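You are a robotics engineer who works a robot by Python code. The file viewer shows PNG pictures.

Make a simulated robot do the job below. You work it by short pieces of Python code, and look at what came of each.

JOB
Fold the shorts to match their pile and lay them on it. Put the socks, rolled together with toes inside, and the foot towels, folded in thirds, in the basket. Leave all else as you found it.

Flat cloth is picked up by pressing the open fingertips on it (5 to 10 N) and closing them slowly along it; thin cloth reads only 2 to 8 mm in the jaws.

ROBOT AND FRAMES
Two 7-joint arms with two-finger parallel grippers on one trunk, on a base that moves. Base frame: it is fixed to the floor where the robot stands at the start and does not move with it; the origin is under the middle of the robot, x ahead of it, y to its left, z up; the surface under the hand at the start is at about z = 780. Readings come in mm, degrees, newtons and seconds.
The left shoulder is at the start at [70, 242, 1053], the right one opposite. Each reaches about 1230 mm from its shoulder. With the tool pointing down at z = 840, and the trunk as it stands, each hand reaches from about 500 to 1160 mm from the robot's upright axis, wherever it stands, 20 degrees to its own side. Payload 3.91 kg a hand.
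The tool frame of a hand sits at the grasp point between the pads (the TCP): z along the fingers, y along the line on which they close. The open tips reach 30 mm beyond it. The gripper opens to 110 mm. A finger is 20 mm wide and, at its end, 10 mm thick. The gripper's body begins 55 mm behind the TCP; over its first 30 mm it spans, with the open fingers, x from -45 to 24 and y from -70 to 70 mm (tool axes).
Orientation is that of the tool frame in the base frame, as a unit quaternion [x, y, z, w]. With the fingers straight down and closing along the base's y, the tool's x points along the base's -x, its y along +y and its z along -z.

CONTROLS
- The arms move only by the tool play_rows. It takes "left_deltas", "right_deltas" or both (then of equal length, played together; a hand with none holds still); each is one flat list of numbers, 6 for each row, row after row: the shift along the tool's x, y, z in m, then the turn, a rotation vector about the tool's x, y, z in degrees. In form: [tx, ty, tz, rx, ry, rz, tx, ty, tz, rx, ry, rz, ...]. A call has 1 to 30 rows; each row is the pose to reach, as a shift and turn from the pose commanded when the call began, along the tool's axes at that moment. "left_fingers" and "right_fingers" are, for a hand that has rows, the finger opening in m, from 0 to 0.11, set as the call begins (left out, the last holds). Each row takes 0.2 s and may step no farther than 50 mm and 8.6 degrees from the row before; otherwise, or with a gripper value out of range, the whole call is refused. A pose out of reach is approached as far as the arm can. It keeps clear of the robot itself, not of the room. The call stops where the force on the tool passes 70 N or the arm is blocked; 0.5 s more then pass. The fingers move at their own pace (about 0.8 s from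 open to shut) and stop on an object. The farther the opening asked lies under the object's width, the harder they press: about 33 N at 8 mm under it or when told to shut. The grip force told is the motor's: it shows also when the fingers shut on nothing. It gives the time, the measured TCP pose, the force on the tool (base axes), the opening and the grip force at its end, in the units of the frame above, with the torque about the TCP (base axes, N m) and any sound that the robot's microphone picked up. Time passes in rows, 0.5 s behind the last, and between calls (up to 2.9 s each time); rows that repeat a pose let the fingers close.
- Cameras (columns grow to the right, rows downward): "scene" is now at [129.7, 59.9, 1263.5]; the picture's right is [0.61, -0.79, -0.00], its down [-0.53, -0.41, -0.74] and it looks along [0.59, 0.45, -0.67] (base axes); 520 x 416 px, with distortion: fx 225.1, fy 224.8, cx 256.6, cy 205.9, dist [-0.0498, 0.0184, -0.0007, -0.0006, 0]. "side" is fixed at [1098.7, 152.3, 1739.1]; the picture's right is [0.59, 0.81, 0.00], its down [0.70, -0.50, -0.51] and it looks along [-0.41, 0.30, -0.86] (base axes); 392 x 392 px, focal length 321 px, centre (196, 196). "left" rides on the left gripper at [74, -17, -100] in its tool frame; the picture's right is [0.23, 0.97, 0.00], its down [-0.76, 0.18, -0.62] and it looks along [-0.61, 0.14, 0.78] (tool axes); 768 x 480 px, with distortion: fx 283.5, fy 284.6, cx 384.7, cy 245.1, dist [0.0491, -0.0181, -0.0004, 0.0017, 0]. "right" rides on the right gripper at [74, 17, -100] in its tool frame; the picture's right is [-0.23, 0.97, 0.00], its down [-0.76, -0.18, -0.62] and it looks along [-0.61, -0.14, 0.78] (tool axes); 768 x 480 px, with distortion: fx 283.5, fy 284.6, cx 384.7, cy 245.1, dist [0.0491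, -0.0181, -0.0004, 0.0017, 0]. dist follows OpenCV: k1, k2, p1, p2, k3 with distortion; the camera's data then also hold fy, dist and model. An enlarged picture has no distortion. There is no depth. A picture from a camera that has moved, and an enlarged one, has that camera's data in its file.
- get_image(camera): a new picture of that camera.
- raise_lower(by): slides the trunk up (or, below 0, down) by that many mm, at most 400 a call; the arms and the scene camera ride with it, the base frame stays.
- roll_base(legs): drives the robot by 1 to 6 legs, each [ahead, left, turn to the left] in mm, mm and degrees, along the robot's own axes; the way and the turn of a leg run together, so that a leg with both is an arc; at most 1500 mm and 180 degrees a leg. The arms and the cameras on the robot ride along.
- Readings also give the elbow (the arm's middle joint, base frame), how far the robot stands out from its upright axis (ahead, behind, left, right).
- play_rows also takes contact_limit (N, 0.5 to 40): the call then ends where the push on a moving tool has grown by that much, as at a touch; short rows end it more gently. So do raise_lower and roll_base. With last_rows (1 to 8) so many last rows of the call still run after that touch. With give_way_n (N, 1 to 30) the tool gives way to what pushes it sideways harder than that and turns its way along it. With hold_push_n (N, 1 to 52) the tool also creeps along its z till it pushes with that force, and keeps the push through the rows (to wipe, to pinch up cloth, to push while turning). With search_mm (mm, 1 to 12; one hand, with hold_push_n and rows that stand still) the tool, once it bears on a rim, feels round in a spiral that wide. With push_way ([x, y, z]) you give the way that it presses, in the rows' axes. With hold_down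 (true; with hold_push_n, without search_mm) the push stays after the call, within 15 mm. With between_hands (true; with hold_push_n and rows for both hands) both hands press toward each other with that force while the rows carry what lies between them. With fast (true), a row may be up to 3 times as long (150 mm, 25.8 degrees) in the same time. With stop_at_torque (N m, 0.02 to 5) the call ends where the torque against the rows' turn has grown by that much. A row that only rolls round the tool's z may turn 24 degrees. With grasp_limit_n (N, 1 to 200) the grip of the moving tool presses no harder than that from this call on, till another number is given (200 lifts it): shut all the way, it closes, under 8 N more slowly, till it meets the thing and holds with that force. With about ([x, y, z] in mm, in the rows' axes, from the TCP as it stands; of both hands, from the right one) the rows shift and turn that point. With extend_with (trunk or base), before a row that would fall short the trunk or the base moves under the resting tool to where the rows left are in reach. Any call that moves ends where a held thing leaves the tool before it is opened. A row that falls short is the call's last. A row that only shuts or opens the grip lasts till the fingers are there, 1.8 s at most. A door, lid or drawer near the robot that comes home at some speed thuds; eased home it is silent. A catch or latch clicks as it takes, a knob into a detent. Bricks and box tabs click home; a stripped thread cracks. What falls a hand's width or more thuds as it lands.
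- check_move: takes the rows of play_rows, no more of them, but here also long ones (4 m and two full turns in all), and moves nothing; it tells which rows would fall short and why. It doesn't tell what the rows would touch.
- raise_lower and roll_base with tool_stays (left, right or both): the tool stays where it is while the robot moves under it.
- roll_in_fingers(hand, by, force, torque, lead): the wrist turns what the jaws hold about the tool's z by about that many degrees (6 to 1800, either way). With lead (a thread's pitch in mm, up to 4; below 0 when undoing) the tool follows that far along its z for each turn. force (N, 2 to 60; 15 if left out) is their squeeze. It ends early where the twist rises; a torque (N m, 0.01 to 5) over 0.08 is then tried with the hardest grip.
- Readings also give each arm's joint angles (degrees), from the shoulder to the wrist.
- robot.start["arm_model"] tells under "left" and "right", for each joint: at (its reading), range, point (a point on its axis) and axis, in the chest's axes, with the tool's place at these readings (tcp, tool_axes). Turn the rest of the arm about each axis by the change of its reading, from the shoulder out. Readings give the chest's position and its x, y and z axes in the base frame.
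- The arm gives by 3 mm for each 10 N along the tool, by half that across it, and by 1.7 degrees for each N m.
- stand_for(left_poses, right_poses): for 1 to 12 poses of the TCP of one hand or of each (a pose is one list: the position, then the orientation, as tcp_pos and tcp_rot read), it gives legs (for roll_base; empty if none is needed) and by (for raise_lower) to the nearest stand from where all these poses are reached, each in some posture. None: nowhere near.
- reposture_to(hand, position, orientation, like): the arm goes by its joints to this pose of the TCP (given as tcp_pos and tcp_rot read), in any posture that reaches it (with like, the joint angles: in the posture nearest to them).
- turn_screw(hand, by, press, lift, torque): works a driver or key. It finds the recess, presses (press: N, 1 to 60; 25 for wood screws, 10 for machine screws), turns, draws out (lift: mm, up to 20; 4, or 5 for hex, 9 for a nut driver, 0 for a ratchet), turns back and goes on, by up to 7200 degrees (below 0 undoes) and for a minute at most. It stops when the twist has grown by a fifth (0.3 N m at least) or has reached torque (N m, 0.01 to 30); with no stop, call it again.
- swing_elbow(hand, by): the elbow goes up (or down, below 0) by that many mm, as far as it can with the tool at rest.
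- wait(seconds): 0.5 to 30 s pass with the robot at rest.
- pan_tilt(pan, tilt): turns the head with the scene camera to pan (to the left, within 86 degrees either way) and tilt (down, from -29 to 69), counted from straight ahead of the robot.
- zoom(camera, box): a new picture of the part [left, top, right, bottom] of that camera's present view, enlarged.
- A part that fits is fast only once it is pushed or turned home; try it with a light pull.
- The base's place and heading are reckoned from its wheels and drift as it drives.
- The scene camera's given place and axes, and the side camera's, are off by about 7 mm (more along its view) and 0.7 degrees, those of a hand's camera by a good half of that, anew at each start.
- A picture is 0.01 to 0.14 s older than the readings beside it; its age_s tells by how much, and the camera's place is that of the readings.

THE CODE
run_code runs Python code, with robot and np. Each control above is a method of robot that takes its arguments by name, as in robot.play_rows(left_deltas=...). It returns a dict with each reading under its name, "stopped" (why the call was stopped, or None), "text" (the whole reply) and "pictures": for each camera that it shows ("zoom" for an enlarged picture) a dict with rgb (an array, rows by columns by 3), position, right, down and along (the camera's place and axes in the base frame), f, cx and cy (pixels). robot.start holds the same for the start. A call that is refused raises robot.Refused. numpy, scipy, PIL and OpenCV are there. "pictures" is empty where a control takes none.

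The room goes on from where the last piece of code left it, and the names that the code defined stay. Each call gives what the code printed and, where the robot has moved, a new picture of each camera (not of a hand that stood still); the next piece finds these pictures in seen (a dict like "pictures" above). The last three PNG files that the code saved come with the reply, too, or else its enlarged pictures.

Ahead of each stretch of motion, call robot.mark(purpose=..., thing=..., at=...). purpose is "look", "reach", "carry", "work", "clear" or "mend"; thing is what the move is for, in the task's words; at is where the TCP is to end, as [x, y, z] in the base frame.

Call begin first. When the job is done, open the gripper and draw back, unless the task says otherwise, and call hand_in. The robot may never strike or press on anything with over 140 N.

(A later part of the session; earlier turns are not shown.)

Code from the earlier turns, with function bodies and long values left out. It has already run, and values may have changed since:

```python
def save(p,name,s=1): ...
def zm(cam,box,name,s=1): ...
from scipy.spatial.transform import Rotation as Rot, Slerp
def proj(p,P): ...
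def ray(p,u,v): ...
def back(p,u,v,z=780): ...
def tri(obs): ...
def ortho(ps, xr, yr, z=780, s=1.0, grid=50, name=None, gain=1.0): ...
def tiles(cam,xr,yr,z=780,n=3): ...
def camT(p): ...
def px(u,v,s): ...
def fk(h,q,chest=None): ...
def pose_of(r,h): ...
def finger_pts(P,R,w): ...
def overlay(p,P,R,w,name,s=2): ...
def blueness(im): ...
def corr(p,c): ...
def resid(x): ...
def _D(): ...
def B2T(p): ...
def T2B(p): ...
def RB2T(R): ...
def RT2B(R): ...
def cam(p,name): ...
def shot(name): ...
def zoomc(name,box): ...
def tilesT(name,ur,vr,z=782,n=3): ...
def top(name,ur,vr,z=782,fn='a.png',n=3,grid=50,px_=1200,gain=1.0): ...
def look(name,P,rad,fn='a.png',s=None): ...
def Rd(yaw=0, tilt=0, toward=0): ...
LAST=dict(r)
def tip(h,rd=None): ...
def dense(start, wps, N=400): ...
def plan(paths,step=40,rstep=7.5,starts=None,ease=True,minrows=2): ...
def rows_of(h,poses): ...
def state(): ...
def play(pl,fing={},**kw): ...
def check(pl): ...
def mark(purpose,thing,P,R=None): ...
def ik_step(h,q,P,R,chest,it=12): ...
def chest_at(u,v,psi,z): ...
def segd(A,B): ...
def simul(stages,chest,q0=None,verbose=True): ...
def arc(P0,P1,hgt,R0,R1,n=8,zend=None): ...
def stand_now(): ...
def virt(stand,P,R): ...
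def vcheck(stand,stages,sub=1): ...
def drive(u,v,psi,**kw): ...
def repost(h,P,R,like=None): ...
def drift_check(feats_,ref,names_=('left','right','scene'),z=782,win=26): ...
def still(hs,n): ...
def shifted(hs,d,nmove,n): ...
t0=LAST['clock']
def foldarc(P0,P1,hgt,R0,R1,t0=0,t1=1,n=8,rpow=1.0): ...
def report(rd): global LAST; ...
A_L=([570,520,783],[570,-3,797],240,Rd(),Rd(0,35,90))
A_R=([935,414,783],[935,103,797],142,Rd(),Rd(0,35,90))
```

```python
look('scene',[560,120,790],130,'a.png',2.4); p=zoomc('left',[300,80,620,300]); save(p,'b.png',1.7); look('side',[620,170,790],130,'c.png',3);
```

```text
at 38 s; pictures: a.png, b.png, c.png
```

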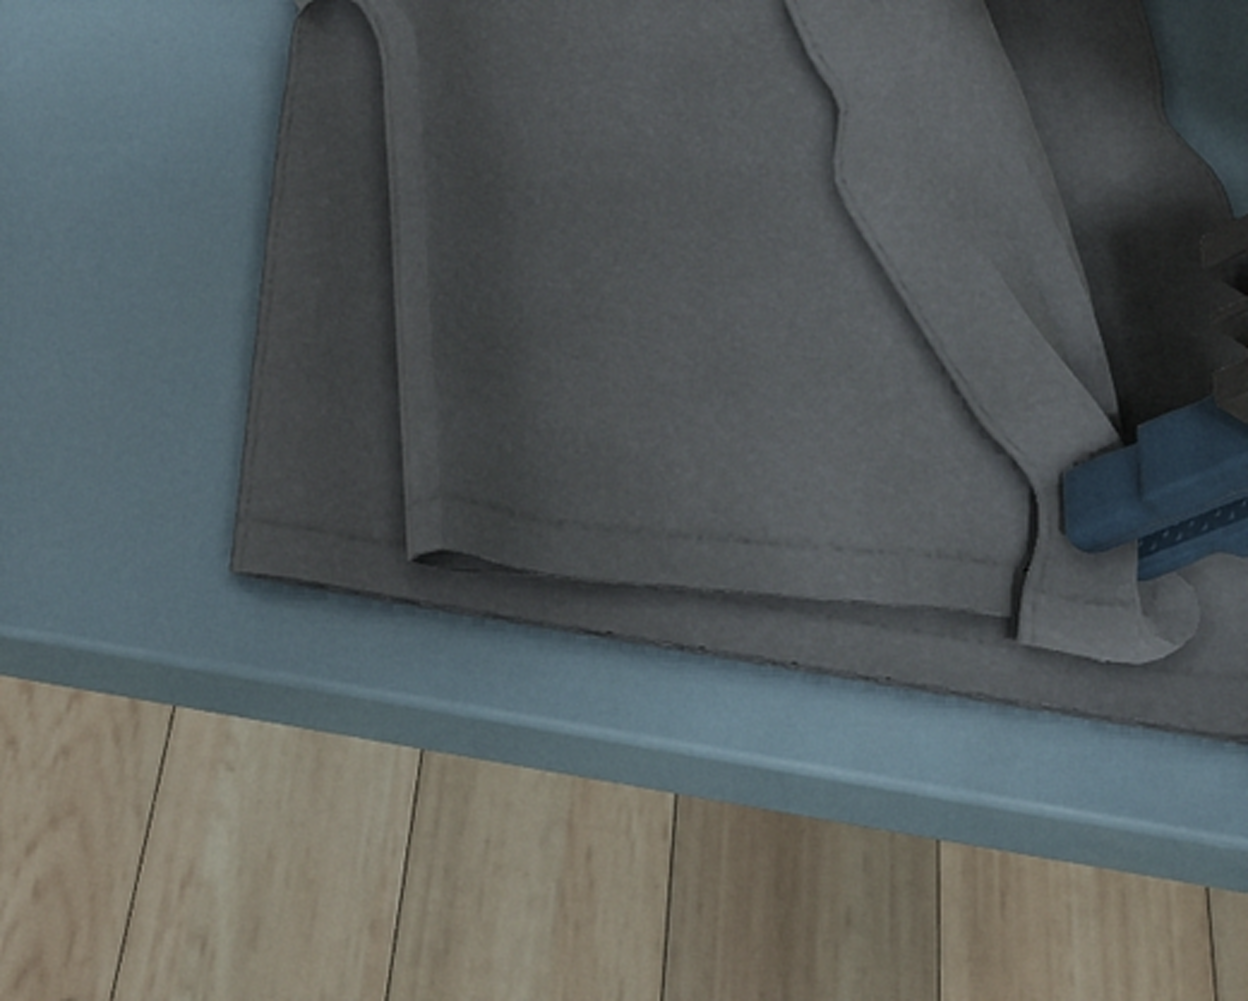

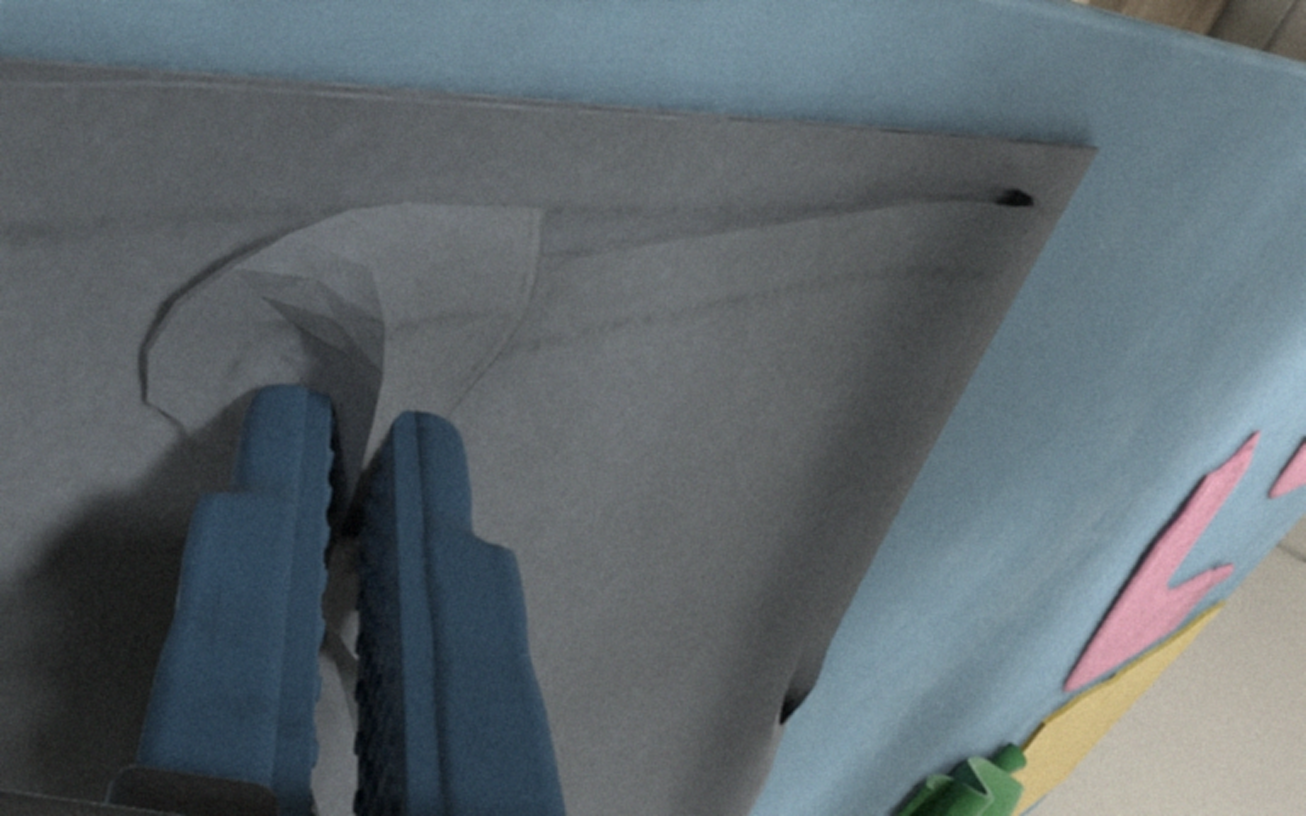

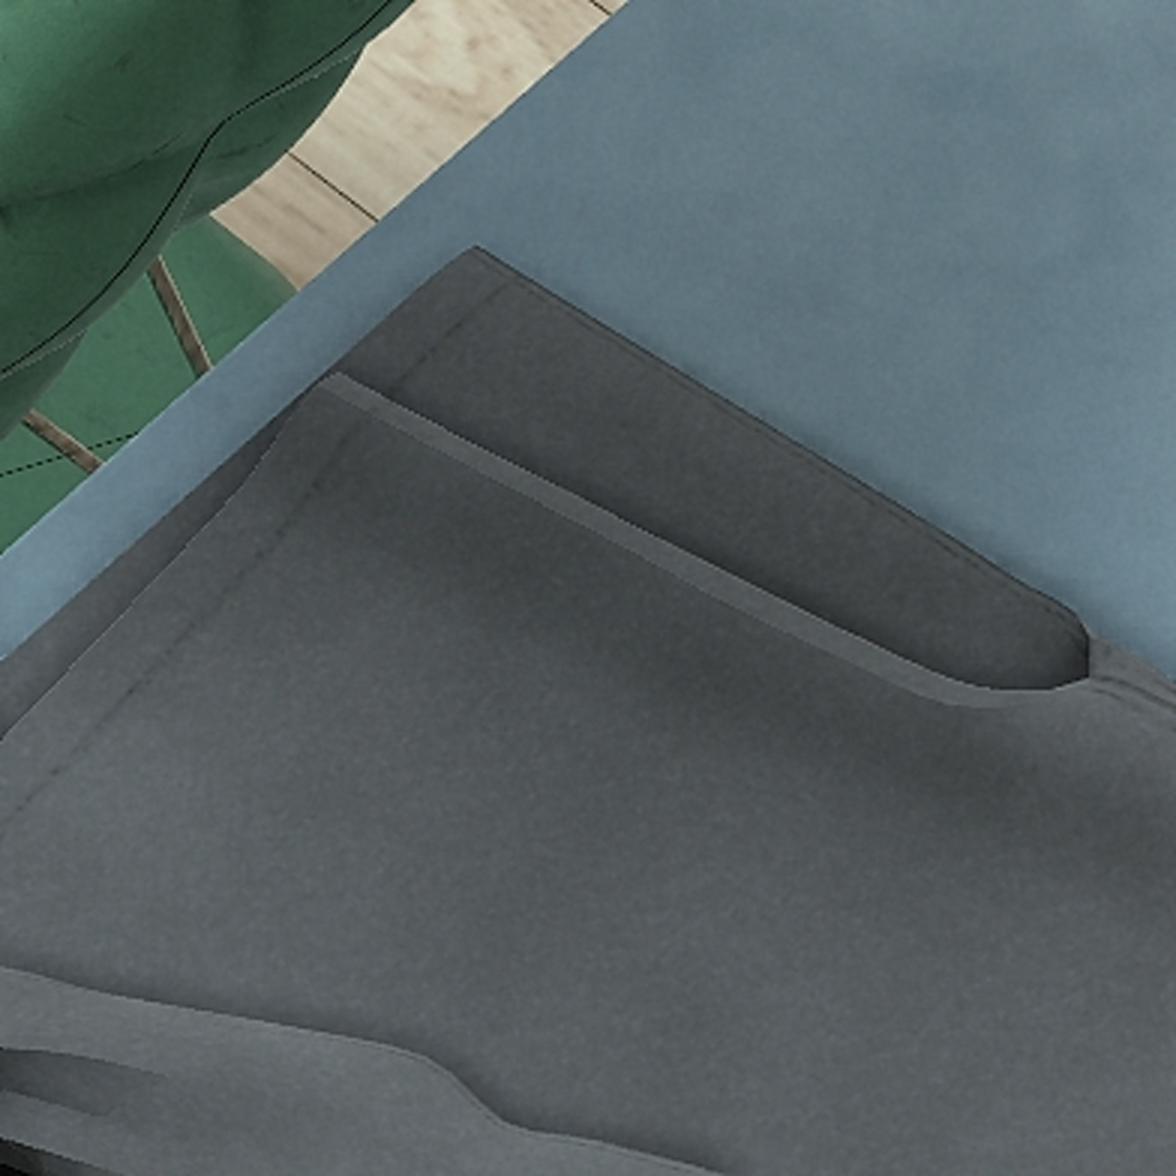

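```python
B_L=([570,520,783],[566,33,799],240,Rd(),Rd(0,40,90)); B_R=([935,414,783],[937,110,799],142,Rd(),Rd(0,40,90))
mark('mend','shorts',B_L[1],B_L[4])
play(plan({'left':foldarc(*A_L,1,0.56,n=6),'right':foldarc(*A_R,1,0.56,n=6)},step=38))
play(plan({'left':foldarc(*B_L,0.58,1,n=6),'right':foldarc(*B_R,0.58,1,n=6)},step=30)); state()
look('scene',[750,120,790],300,'a.png'); top('side',(480,1060),(-150,400),fn='b.png',px_=900);
```

```text
left tip [566.2  33.3 799.7] z [0.0, 0.65, -0.76] y [-0.0, 0.76, 0.65] w 6.1 gf 4.6 F [1.6 1.8 3.3] q [95, -13, -120, 102, 97, -98, 103] elb [627, 317, 1232]
right tip [935.8 108.8 799.4] z [0.0, 0.64, -0.77] y [0.0, 0.77, 0.64] w 4.3 gf 21.2 F [-1.2 -1.   1. ] q [66, 47, -79, 90, 102, -53, 42] elb [597, -400, 1050]
b.png scale 1.636
at 44 s; pictures: scene, right, left, side, a.png, b.png
```

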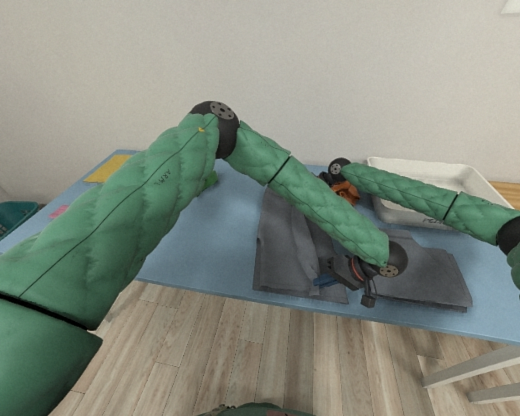

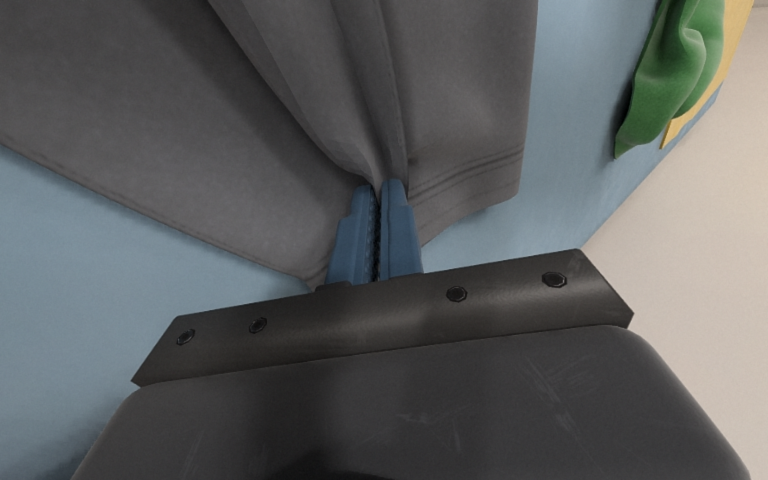

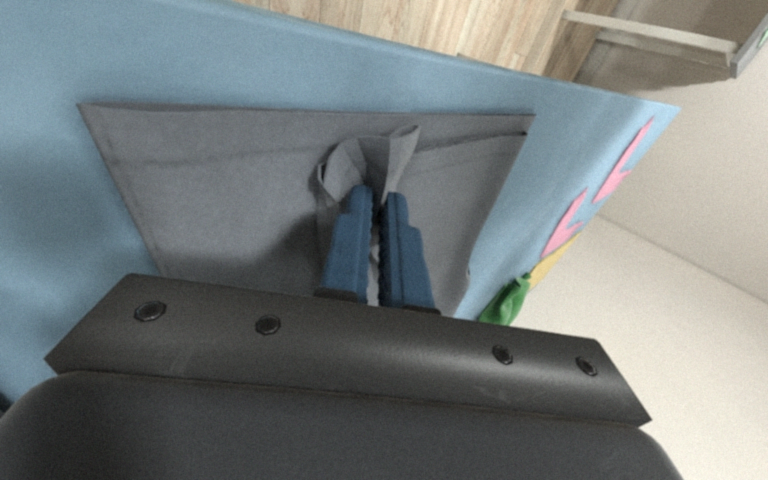

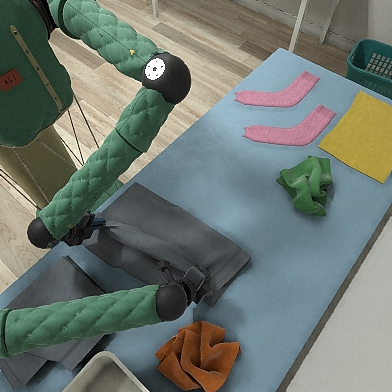

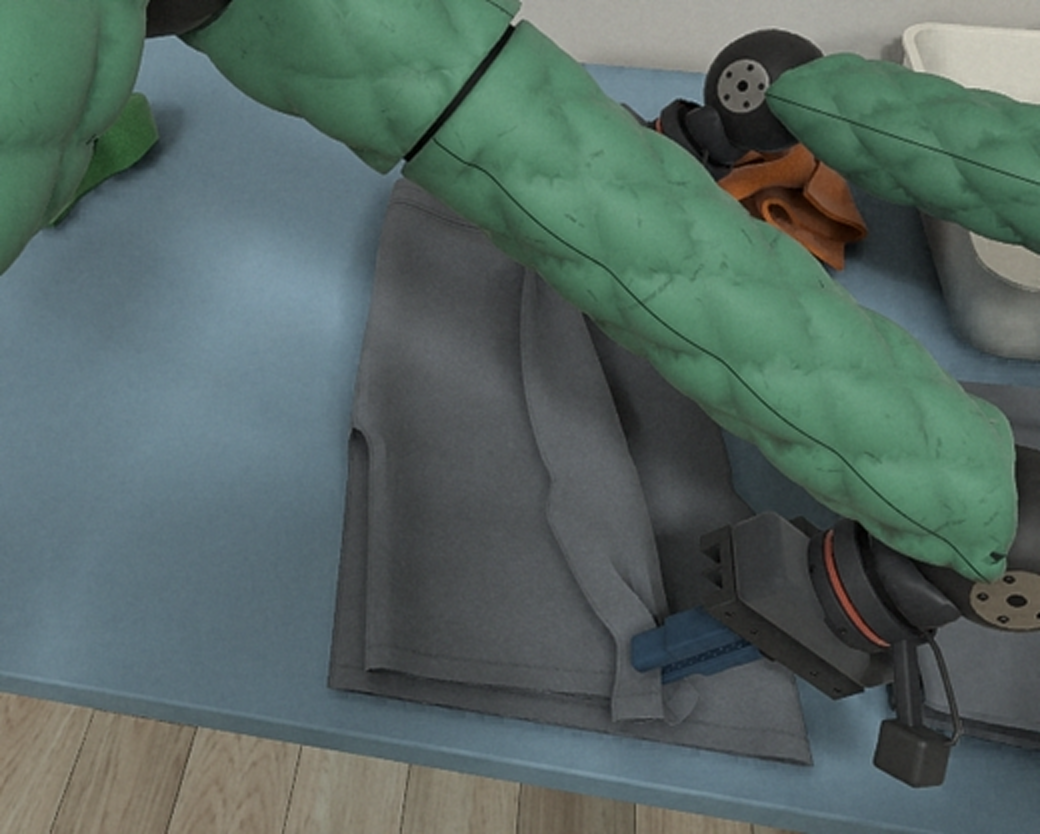

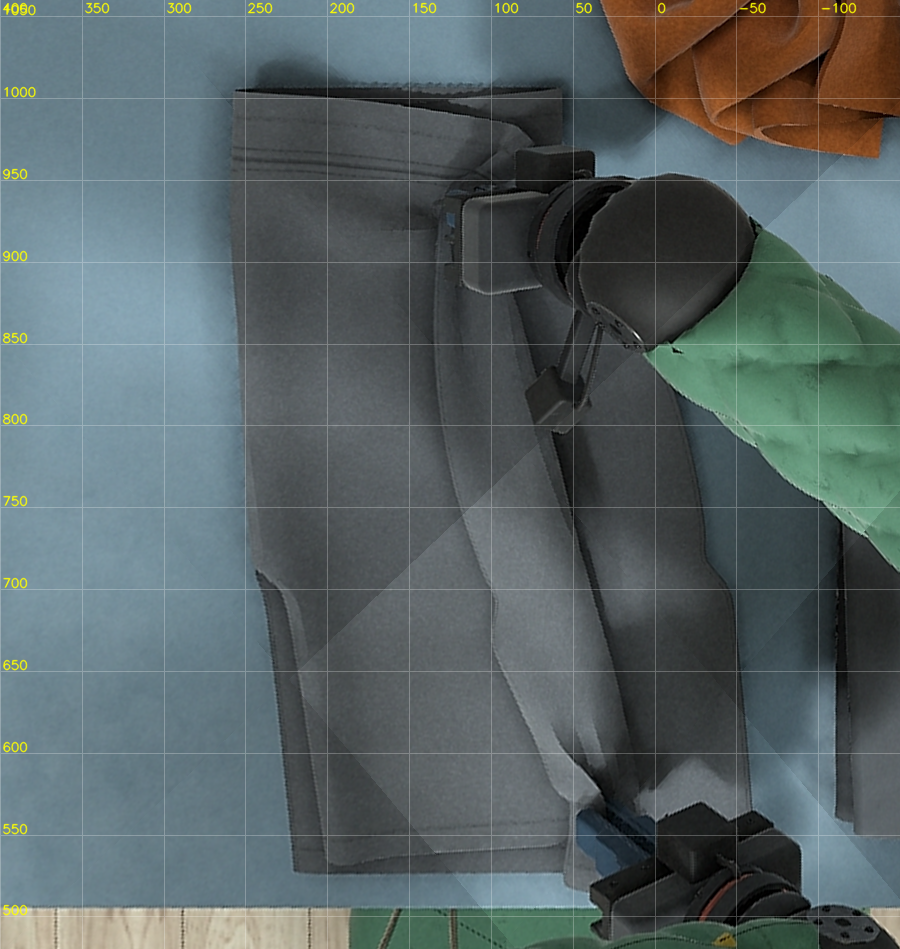

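```python
def rel(h,d,R=None):
    P,R0=tip(h); return (P+np.asarray(d,float),R0 if R is None else R)
mark('clear','shorts',tip('left')[0]+[0,-70,70])
pl={h:[rel(h,[0,-1,3]),rel(h,[0,-3,7]),rel(h,[0,-8,10]),rel(h,[0,-20,14]),rel(h,[0,-38,24]),rel(h,[0,-56,42]),rel(h,[0,-68,62])] for h in ('left','right')}
play(pl,{'left':26,'right':26},grasp_limit_n=200); state()
look('scene',[750,120,790],300,'a.png'); top('side',(480,1060),(-150,400),fn='b.png',px_=900);
```

```text
left tip [566.4 -35.3 861.4] z [0.0, 0.65, -0.76] y [-0.0, 0.76, 0.65] w 26.2 gf 0.0 F [1.1 1.2 2.2] q [98, -18, -114, 98, 102, -103, 102] elb [618, 272, 1257]
right tip [936.   40.3 861.3] z [0.0, 0.64, -0.77] y [0.0, 0.77, 0.64] w 26.4 gf 0.0 F [-0.9 -0.7  0.4] q [68, 53, -76, 93, 106, -58, 40] elb [570, -448, 1080]
b.png scale 1.636
at 47 s; pictures: scene, right, left, side, a.png, b.png
```

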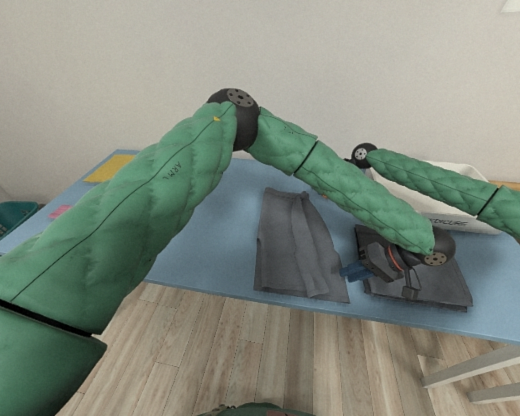

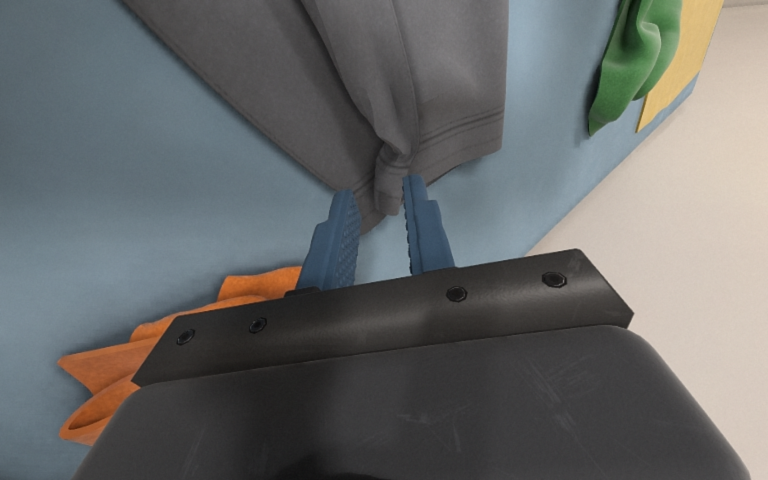

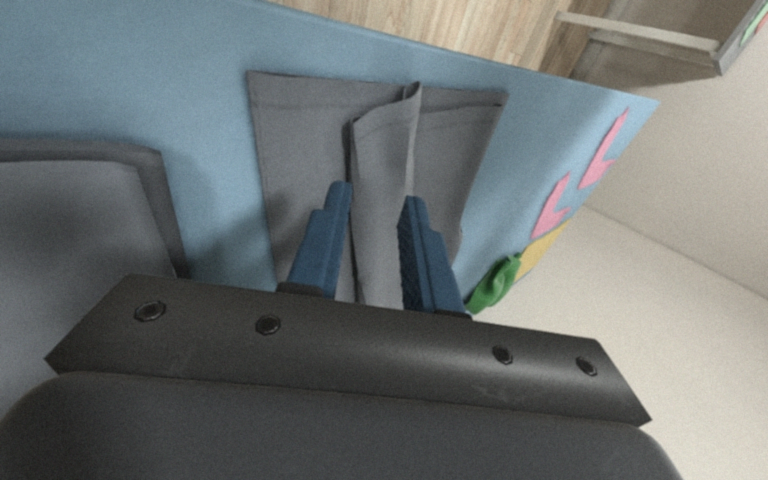

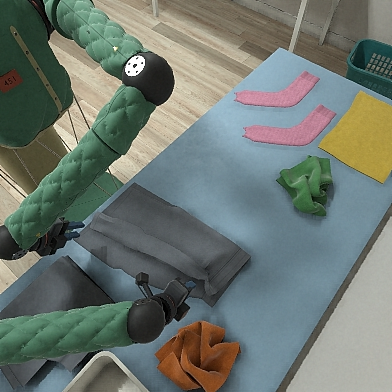

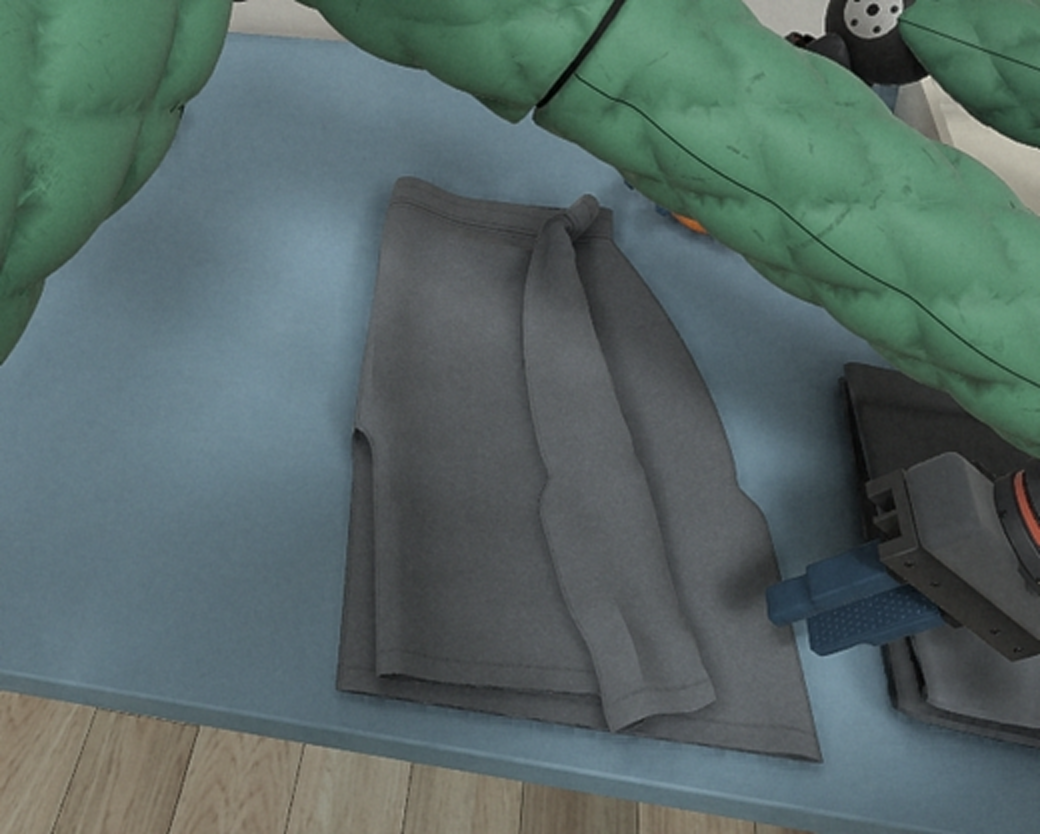

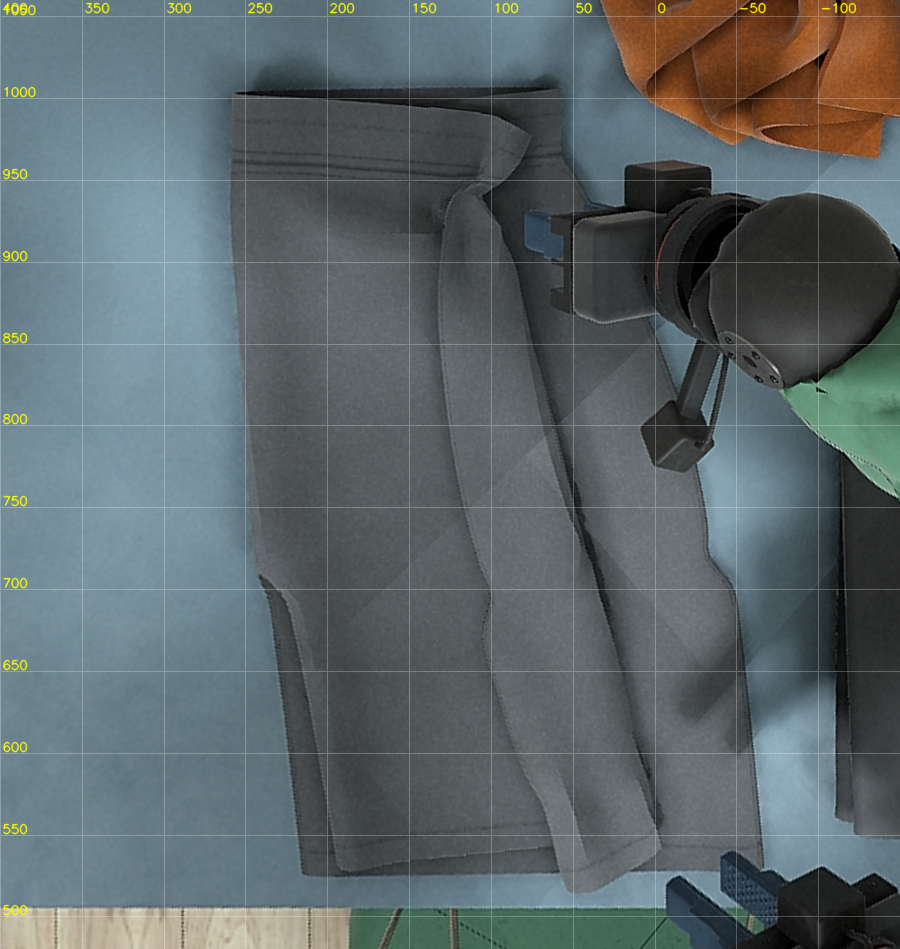

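```python
def low(R):
    # offset from tip centre to the lowest fingertip edge (tool x = +-10)
    s=-np.sign(R[2,0]) if abs(R[2,0])>0.05 else 0
    return s*10*R[:,0]
def at_corner(P,R): return np.asarray(P,float)-low(R)
def rigid_arc(G0,G1,hgt,R0,R1,t0=0,t1=1,n=8,rpow=1.0):
    # path of the material point that sat at the lowest fingertip edge
    off=R0.T@low(R0)
    return [(P-R@off,R) for P,R in foldarc(G0,G1,hgt,R0,R1,t0,t1,n,rpow)]
az=14.5
R0=Rd(-90+az,42,-90+az); R1=Rd(-90+az,52,90+az)
GL=[592,70,787]; GR=[830,116,787]
EL=[608,-40,812]; ER=[850,32,810]
reachp={'left':[([575,40,900],Rd(-35,5,90)),(at_corner(GL,R0)+[0,0,40],R0),(at_corner(GL,R0)+[0,0,12],R0)],'right':[([890,80,900],Rd(-35,5,90)),(at_corner(GR,R0)+[0,0,40],R0),(at_corner(GR,R0)+[0,0,12],R0)]}
flip={'left':rigid_arc(GL,EL,52,R0,R1),'right':rigid_arc(GR,ER,40,R0,R1)}
simul([('reach',reachp),('flip',flip)],chest_at(*stand_now()))
check({h:reachp[h]+flip[h] for h in flip});
print(flip['left'][-1][0],flip['right'][-1][0])
look('left',[540,40,795],60,'a.png');
```

```text
reach rows 17 err {'left': 0, 'right': 0} gap 216 elbz 980 {'left': [62, 32, -90, 124, 55, -49, 10], 'right': [88, 23, -114, 95, 71, -105, 160]}
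flip rows 14 err {'left': 1, 'right': 0} gap 104 elbz 990 {'left': [90, -23, -121, 77, 108, -111, 12], 'right': [50, 53, -62, 92, 117, -64, 106]}
check: every row is in reach
[609.5 -46.  804.1] [851.5  26.  802.1]
at 47 s; pictures: scene, side, a.png
```

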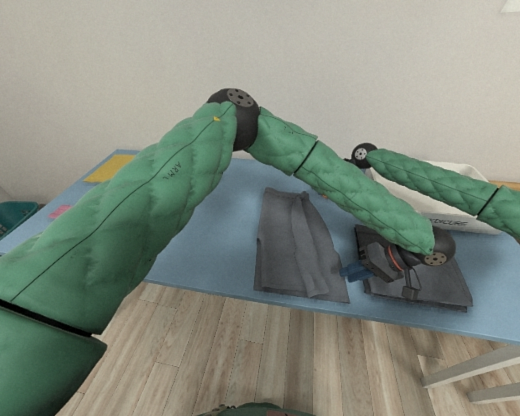

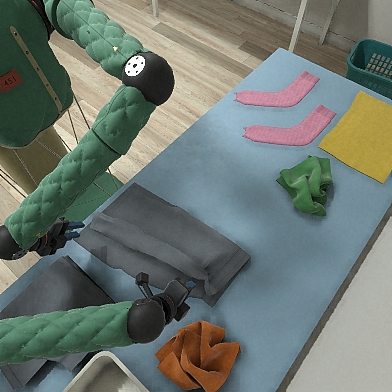

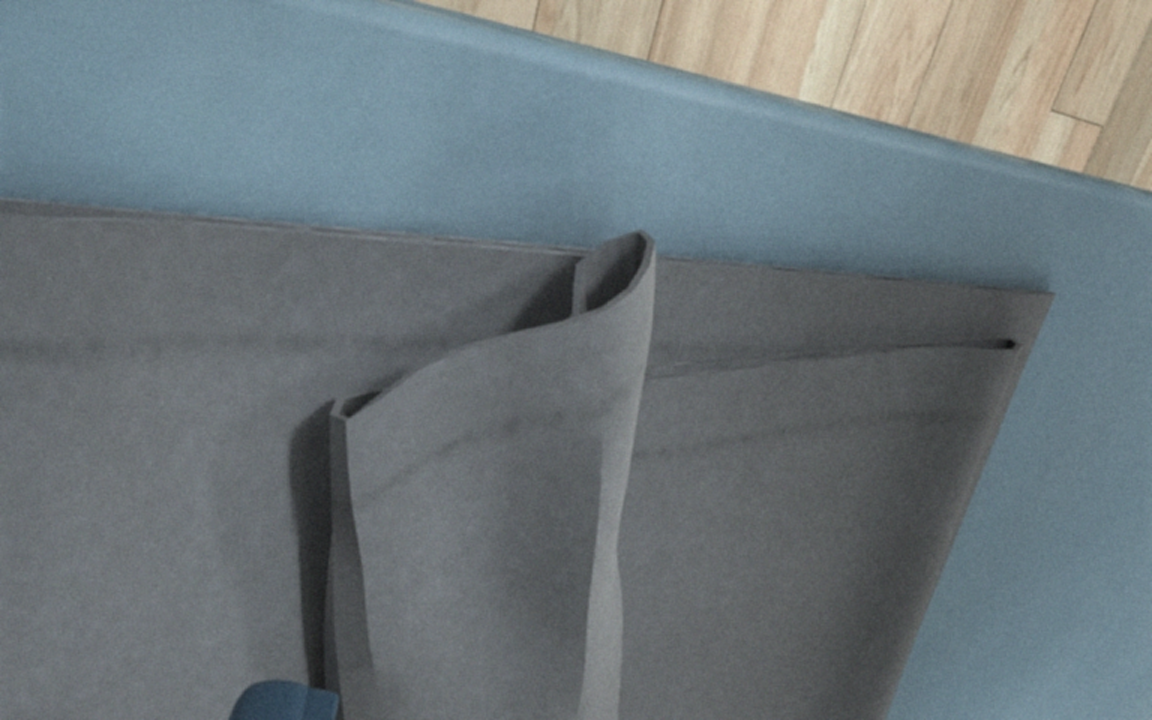

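```python
mark('mend','shorts',at_corner(GL,R0),R0)
play(plan(reachp),{'left':36,'right':36}); state()
look('left',tip('left')[0],70,'a.png'); look('right',tip('right')[0],70,'b.png'); look('scene',[700,100,790],220,'c.png');
```

```text
left tip [595.1  62.3 805.6] z [0.16, -0.65, -0.74] y [0.97, 0.25, -0.0] w 36.1 gf 0.1 F [-1.3  1.  -1.5] q [80, 29, -109, 126, 50, -37, 26] elb [524, 686, 1105]
right tip [832.2 109.1 805.4] z [0.16, -0.65, -0.74] y [0.97, 0.25, -0.01] w 36.4 gf 0.0 F [ 0.4  0.2 -0.8] q [89, 24, -113, 98, 72, -106, 161] elb [705, -201, 1178]
at 51 s; pictures: scene, right, left, side, a.png, b.png, c.png
```

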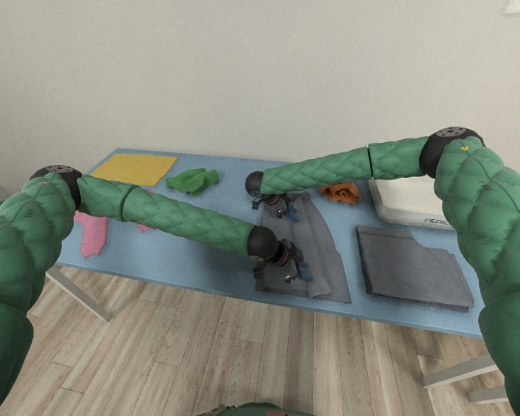

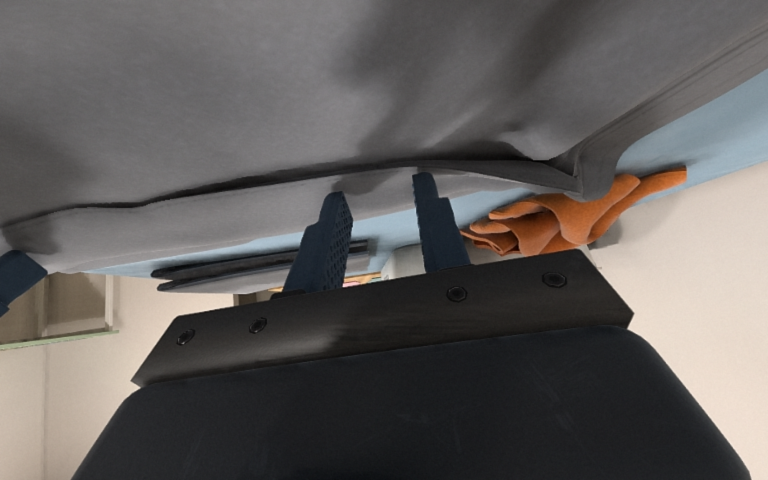

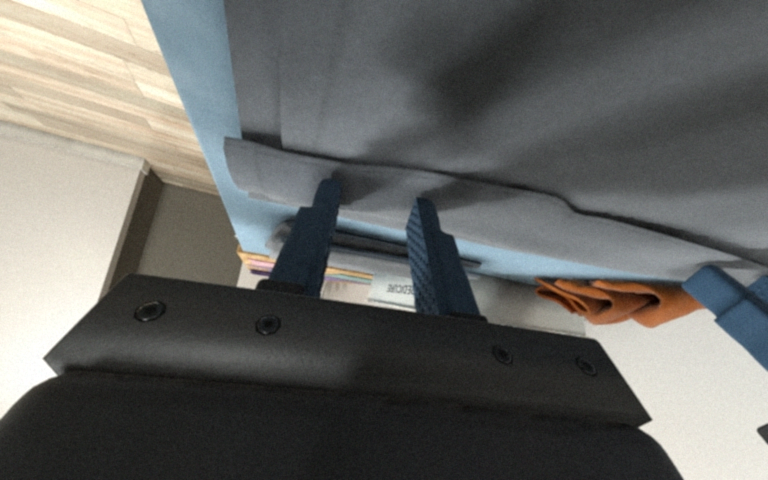

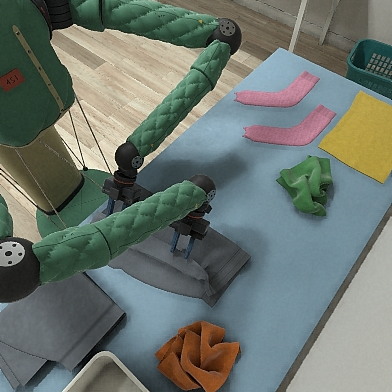

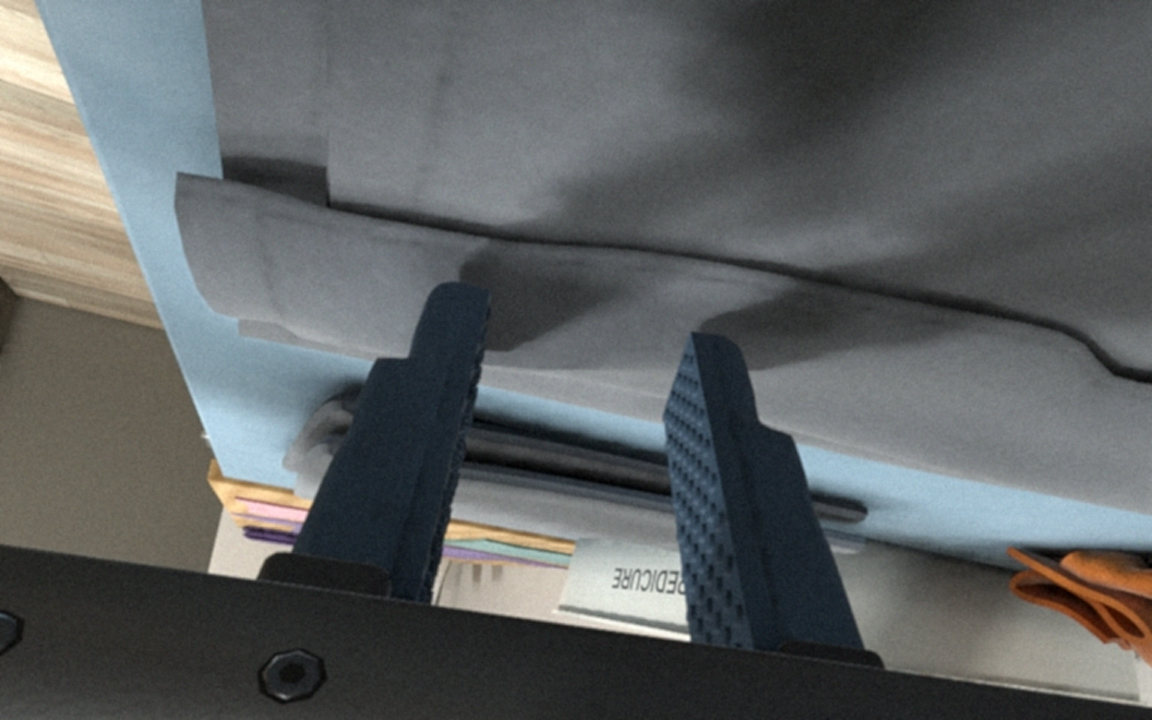

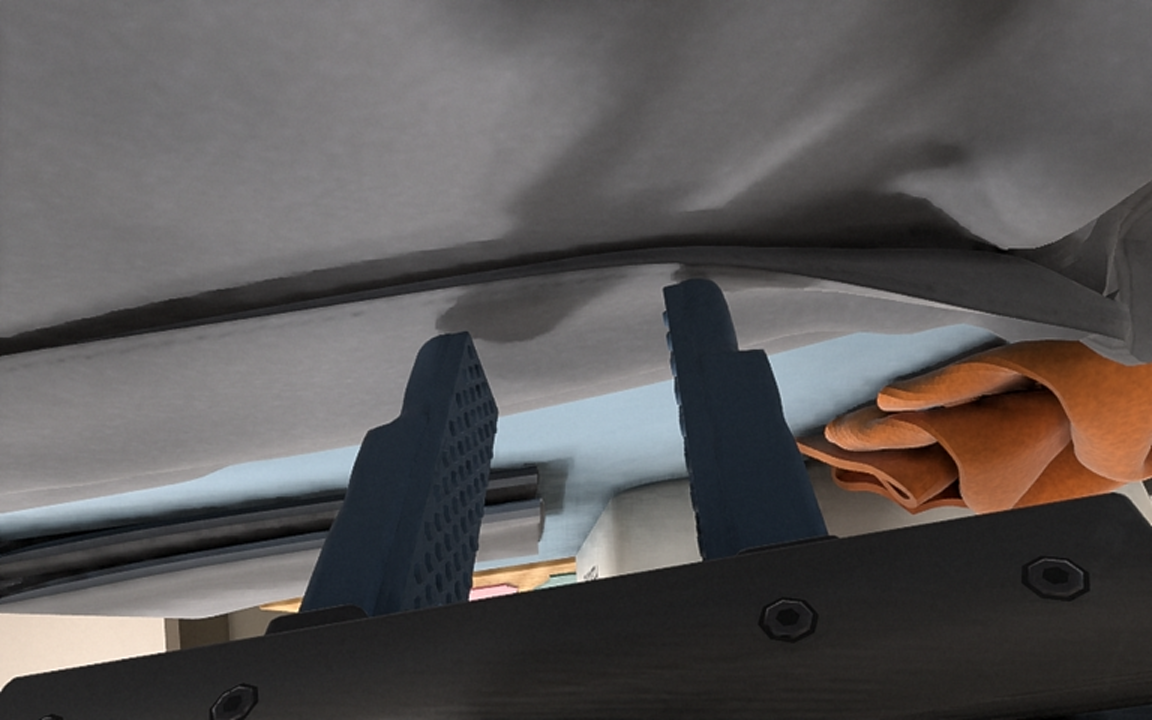

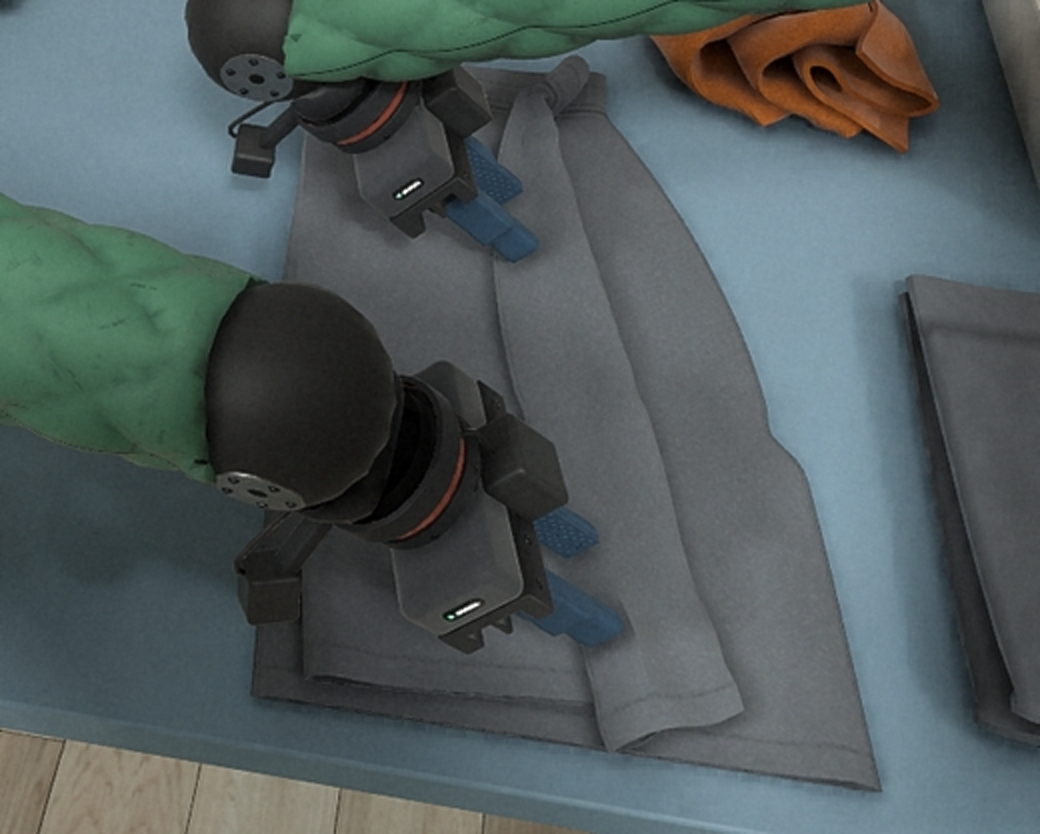

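```python
F0={h:RB2T(np.array(LAST[h+'_force'])) for h in ('left','right')}
GL=[593,66,787]; GR=[831,112,787]
pl={}
for h,G in (('left',GL),('right',GR)):
    P,_=tip(h); T=at_corner(G,R0); pl[h]=[(np.r_[T[:2],P[2]+(T[2]-P[2])*s],R0) for s in (0.3,0.6,0.85,1,1)]
play(pl); state(); print({h:RB2T(np.array(LAST[h+'_force']))-F0[h] for h in F0})
look('left',tip('left')[0],60,'a.png'); look('right',tip('right')[0],60,'b.png');
```

```text
left tip [595.   58.9 793.9] z [0.18, -0.65, -0.74] y [0.97, 0.25, 0.01] w 36.1 gf 0.0 F [-1.6  0.8  0.4] q [78, 28, -109, 125, 48, -37, 27] elb [522, 683, 1091]
right tip [833.2 105.6 793.8] z [0.17, -0.65, -0.74] y [0.97, 0.26, 0.0] w 36.4 gf 0.1 F [0.1 0.5 0.4] q [88, 24, -114, 97, 70, -106, 161] elb [705, -202, 1171]
{'left': array([-0.3, -0.2,  1.9]), 'right': array([-0.2,  0.3,  1.2])}
at 52 s; pictures: scene, right, left, side, a.png, b.png
```

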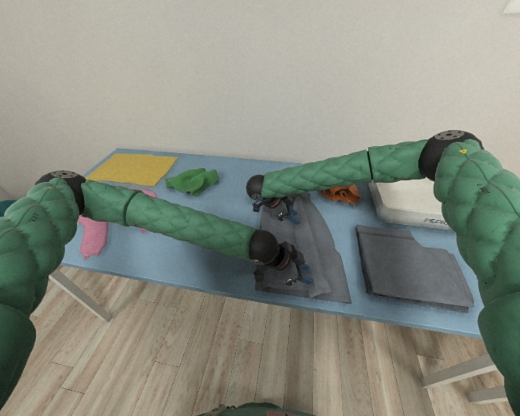

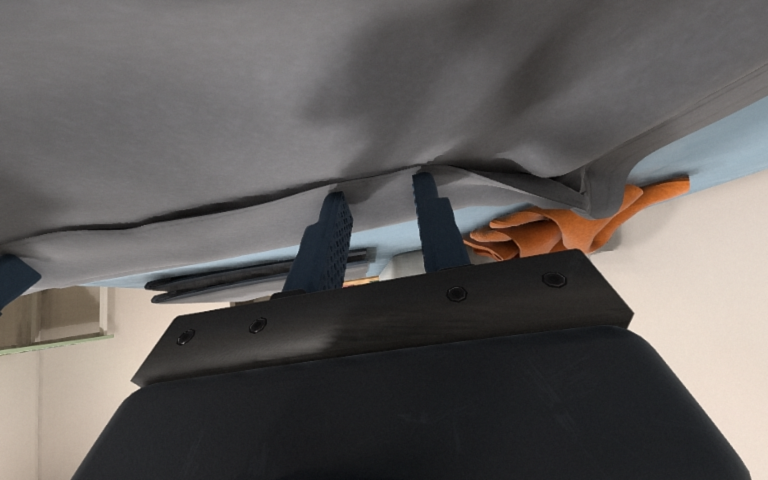

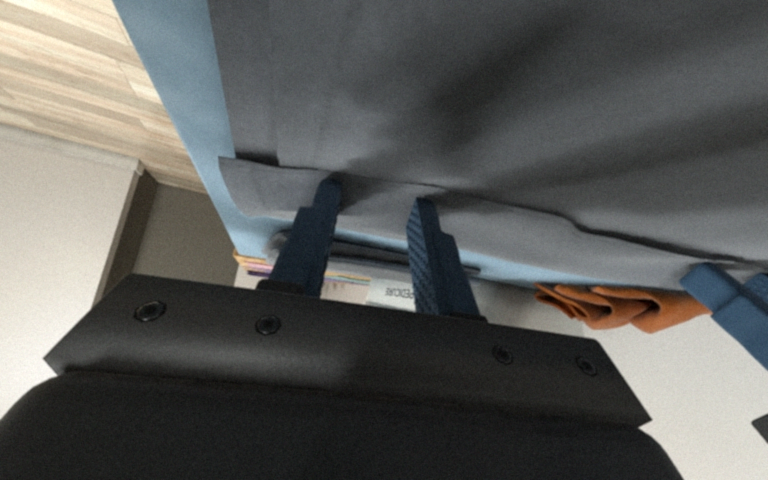

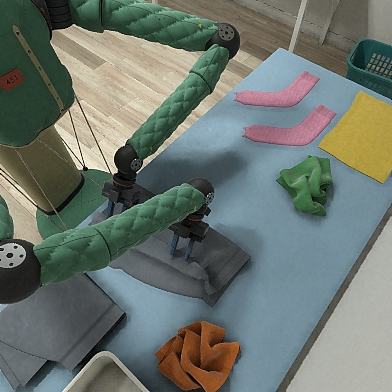

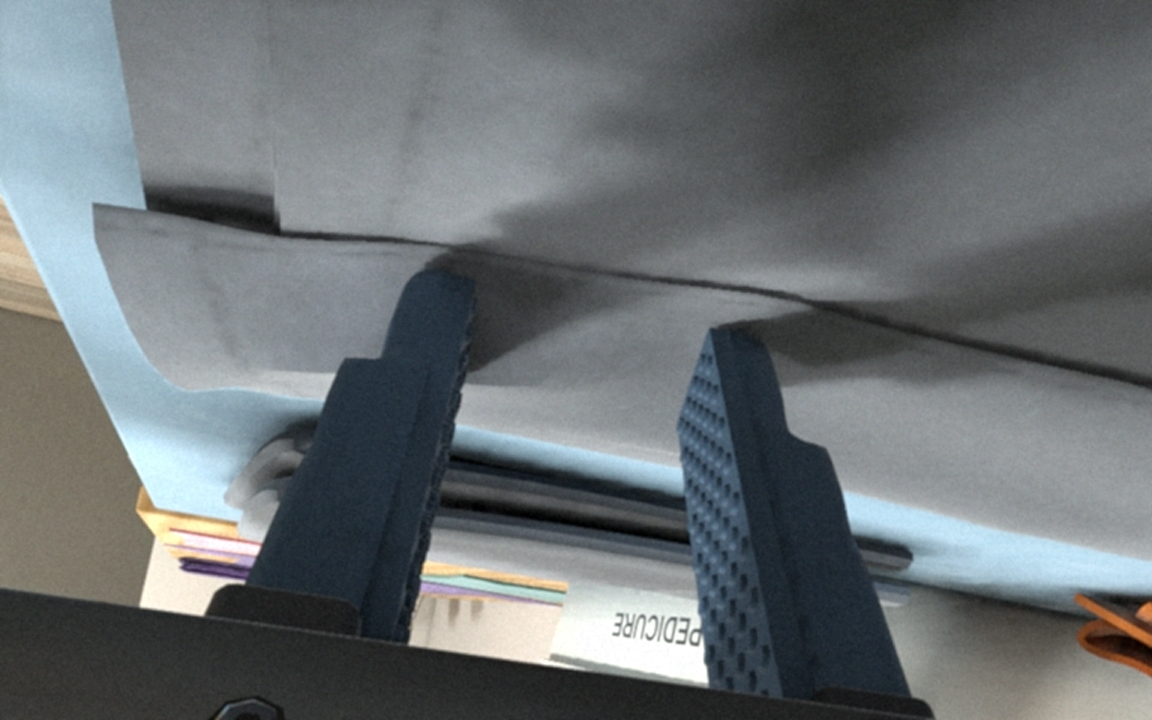

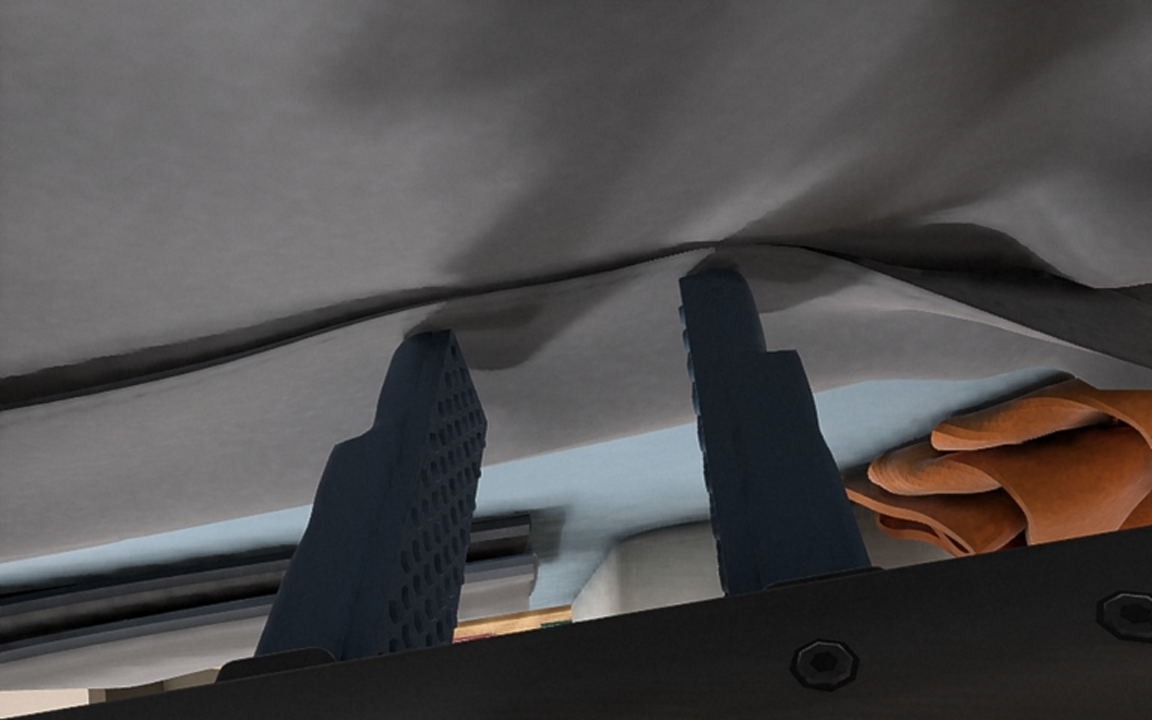

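```python
play(still(['left','right'],6),{'left':0,'right':0},grasp_limit_n=7); state()
look('left',tip('left')[0],60,'a.png'); look('right',tip('right')[0],60,'b.png');
```

```text
left tip [595.2  59.2 793.9] z [0.17, -0.65, -0.74] y [0.97, 0.25, 0.01] w 3.1 gf 12.0 F [0.  0.6 0.2] q [78, 28, -109, 125, 48, -37, 26] elb [523, 683, 1092]
right tip [833.1 105.4 793.3] z [0.17, -0.64, -0.75] y [0.97, 0.26, 0.0] w 0.0 gf 11.3 F [ 0.3  0.1 -0.2] q [88, 24, -114, 98, 70, -106, 161] elb [705, -204, 1171]
at 56 s; pictures: scene, right, left, side, a.png, b.png
```

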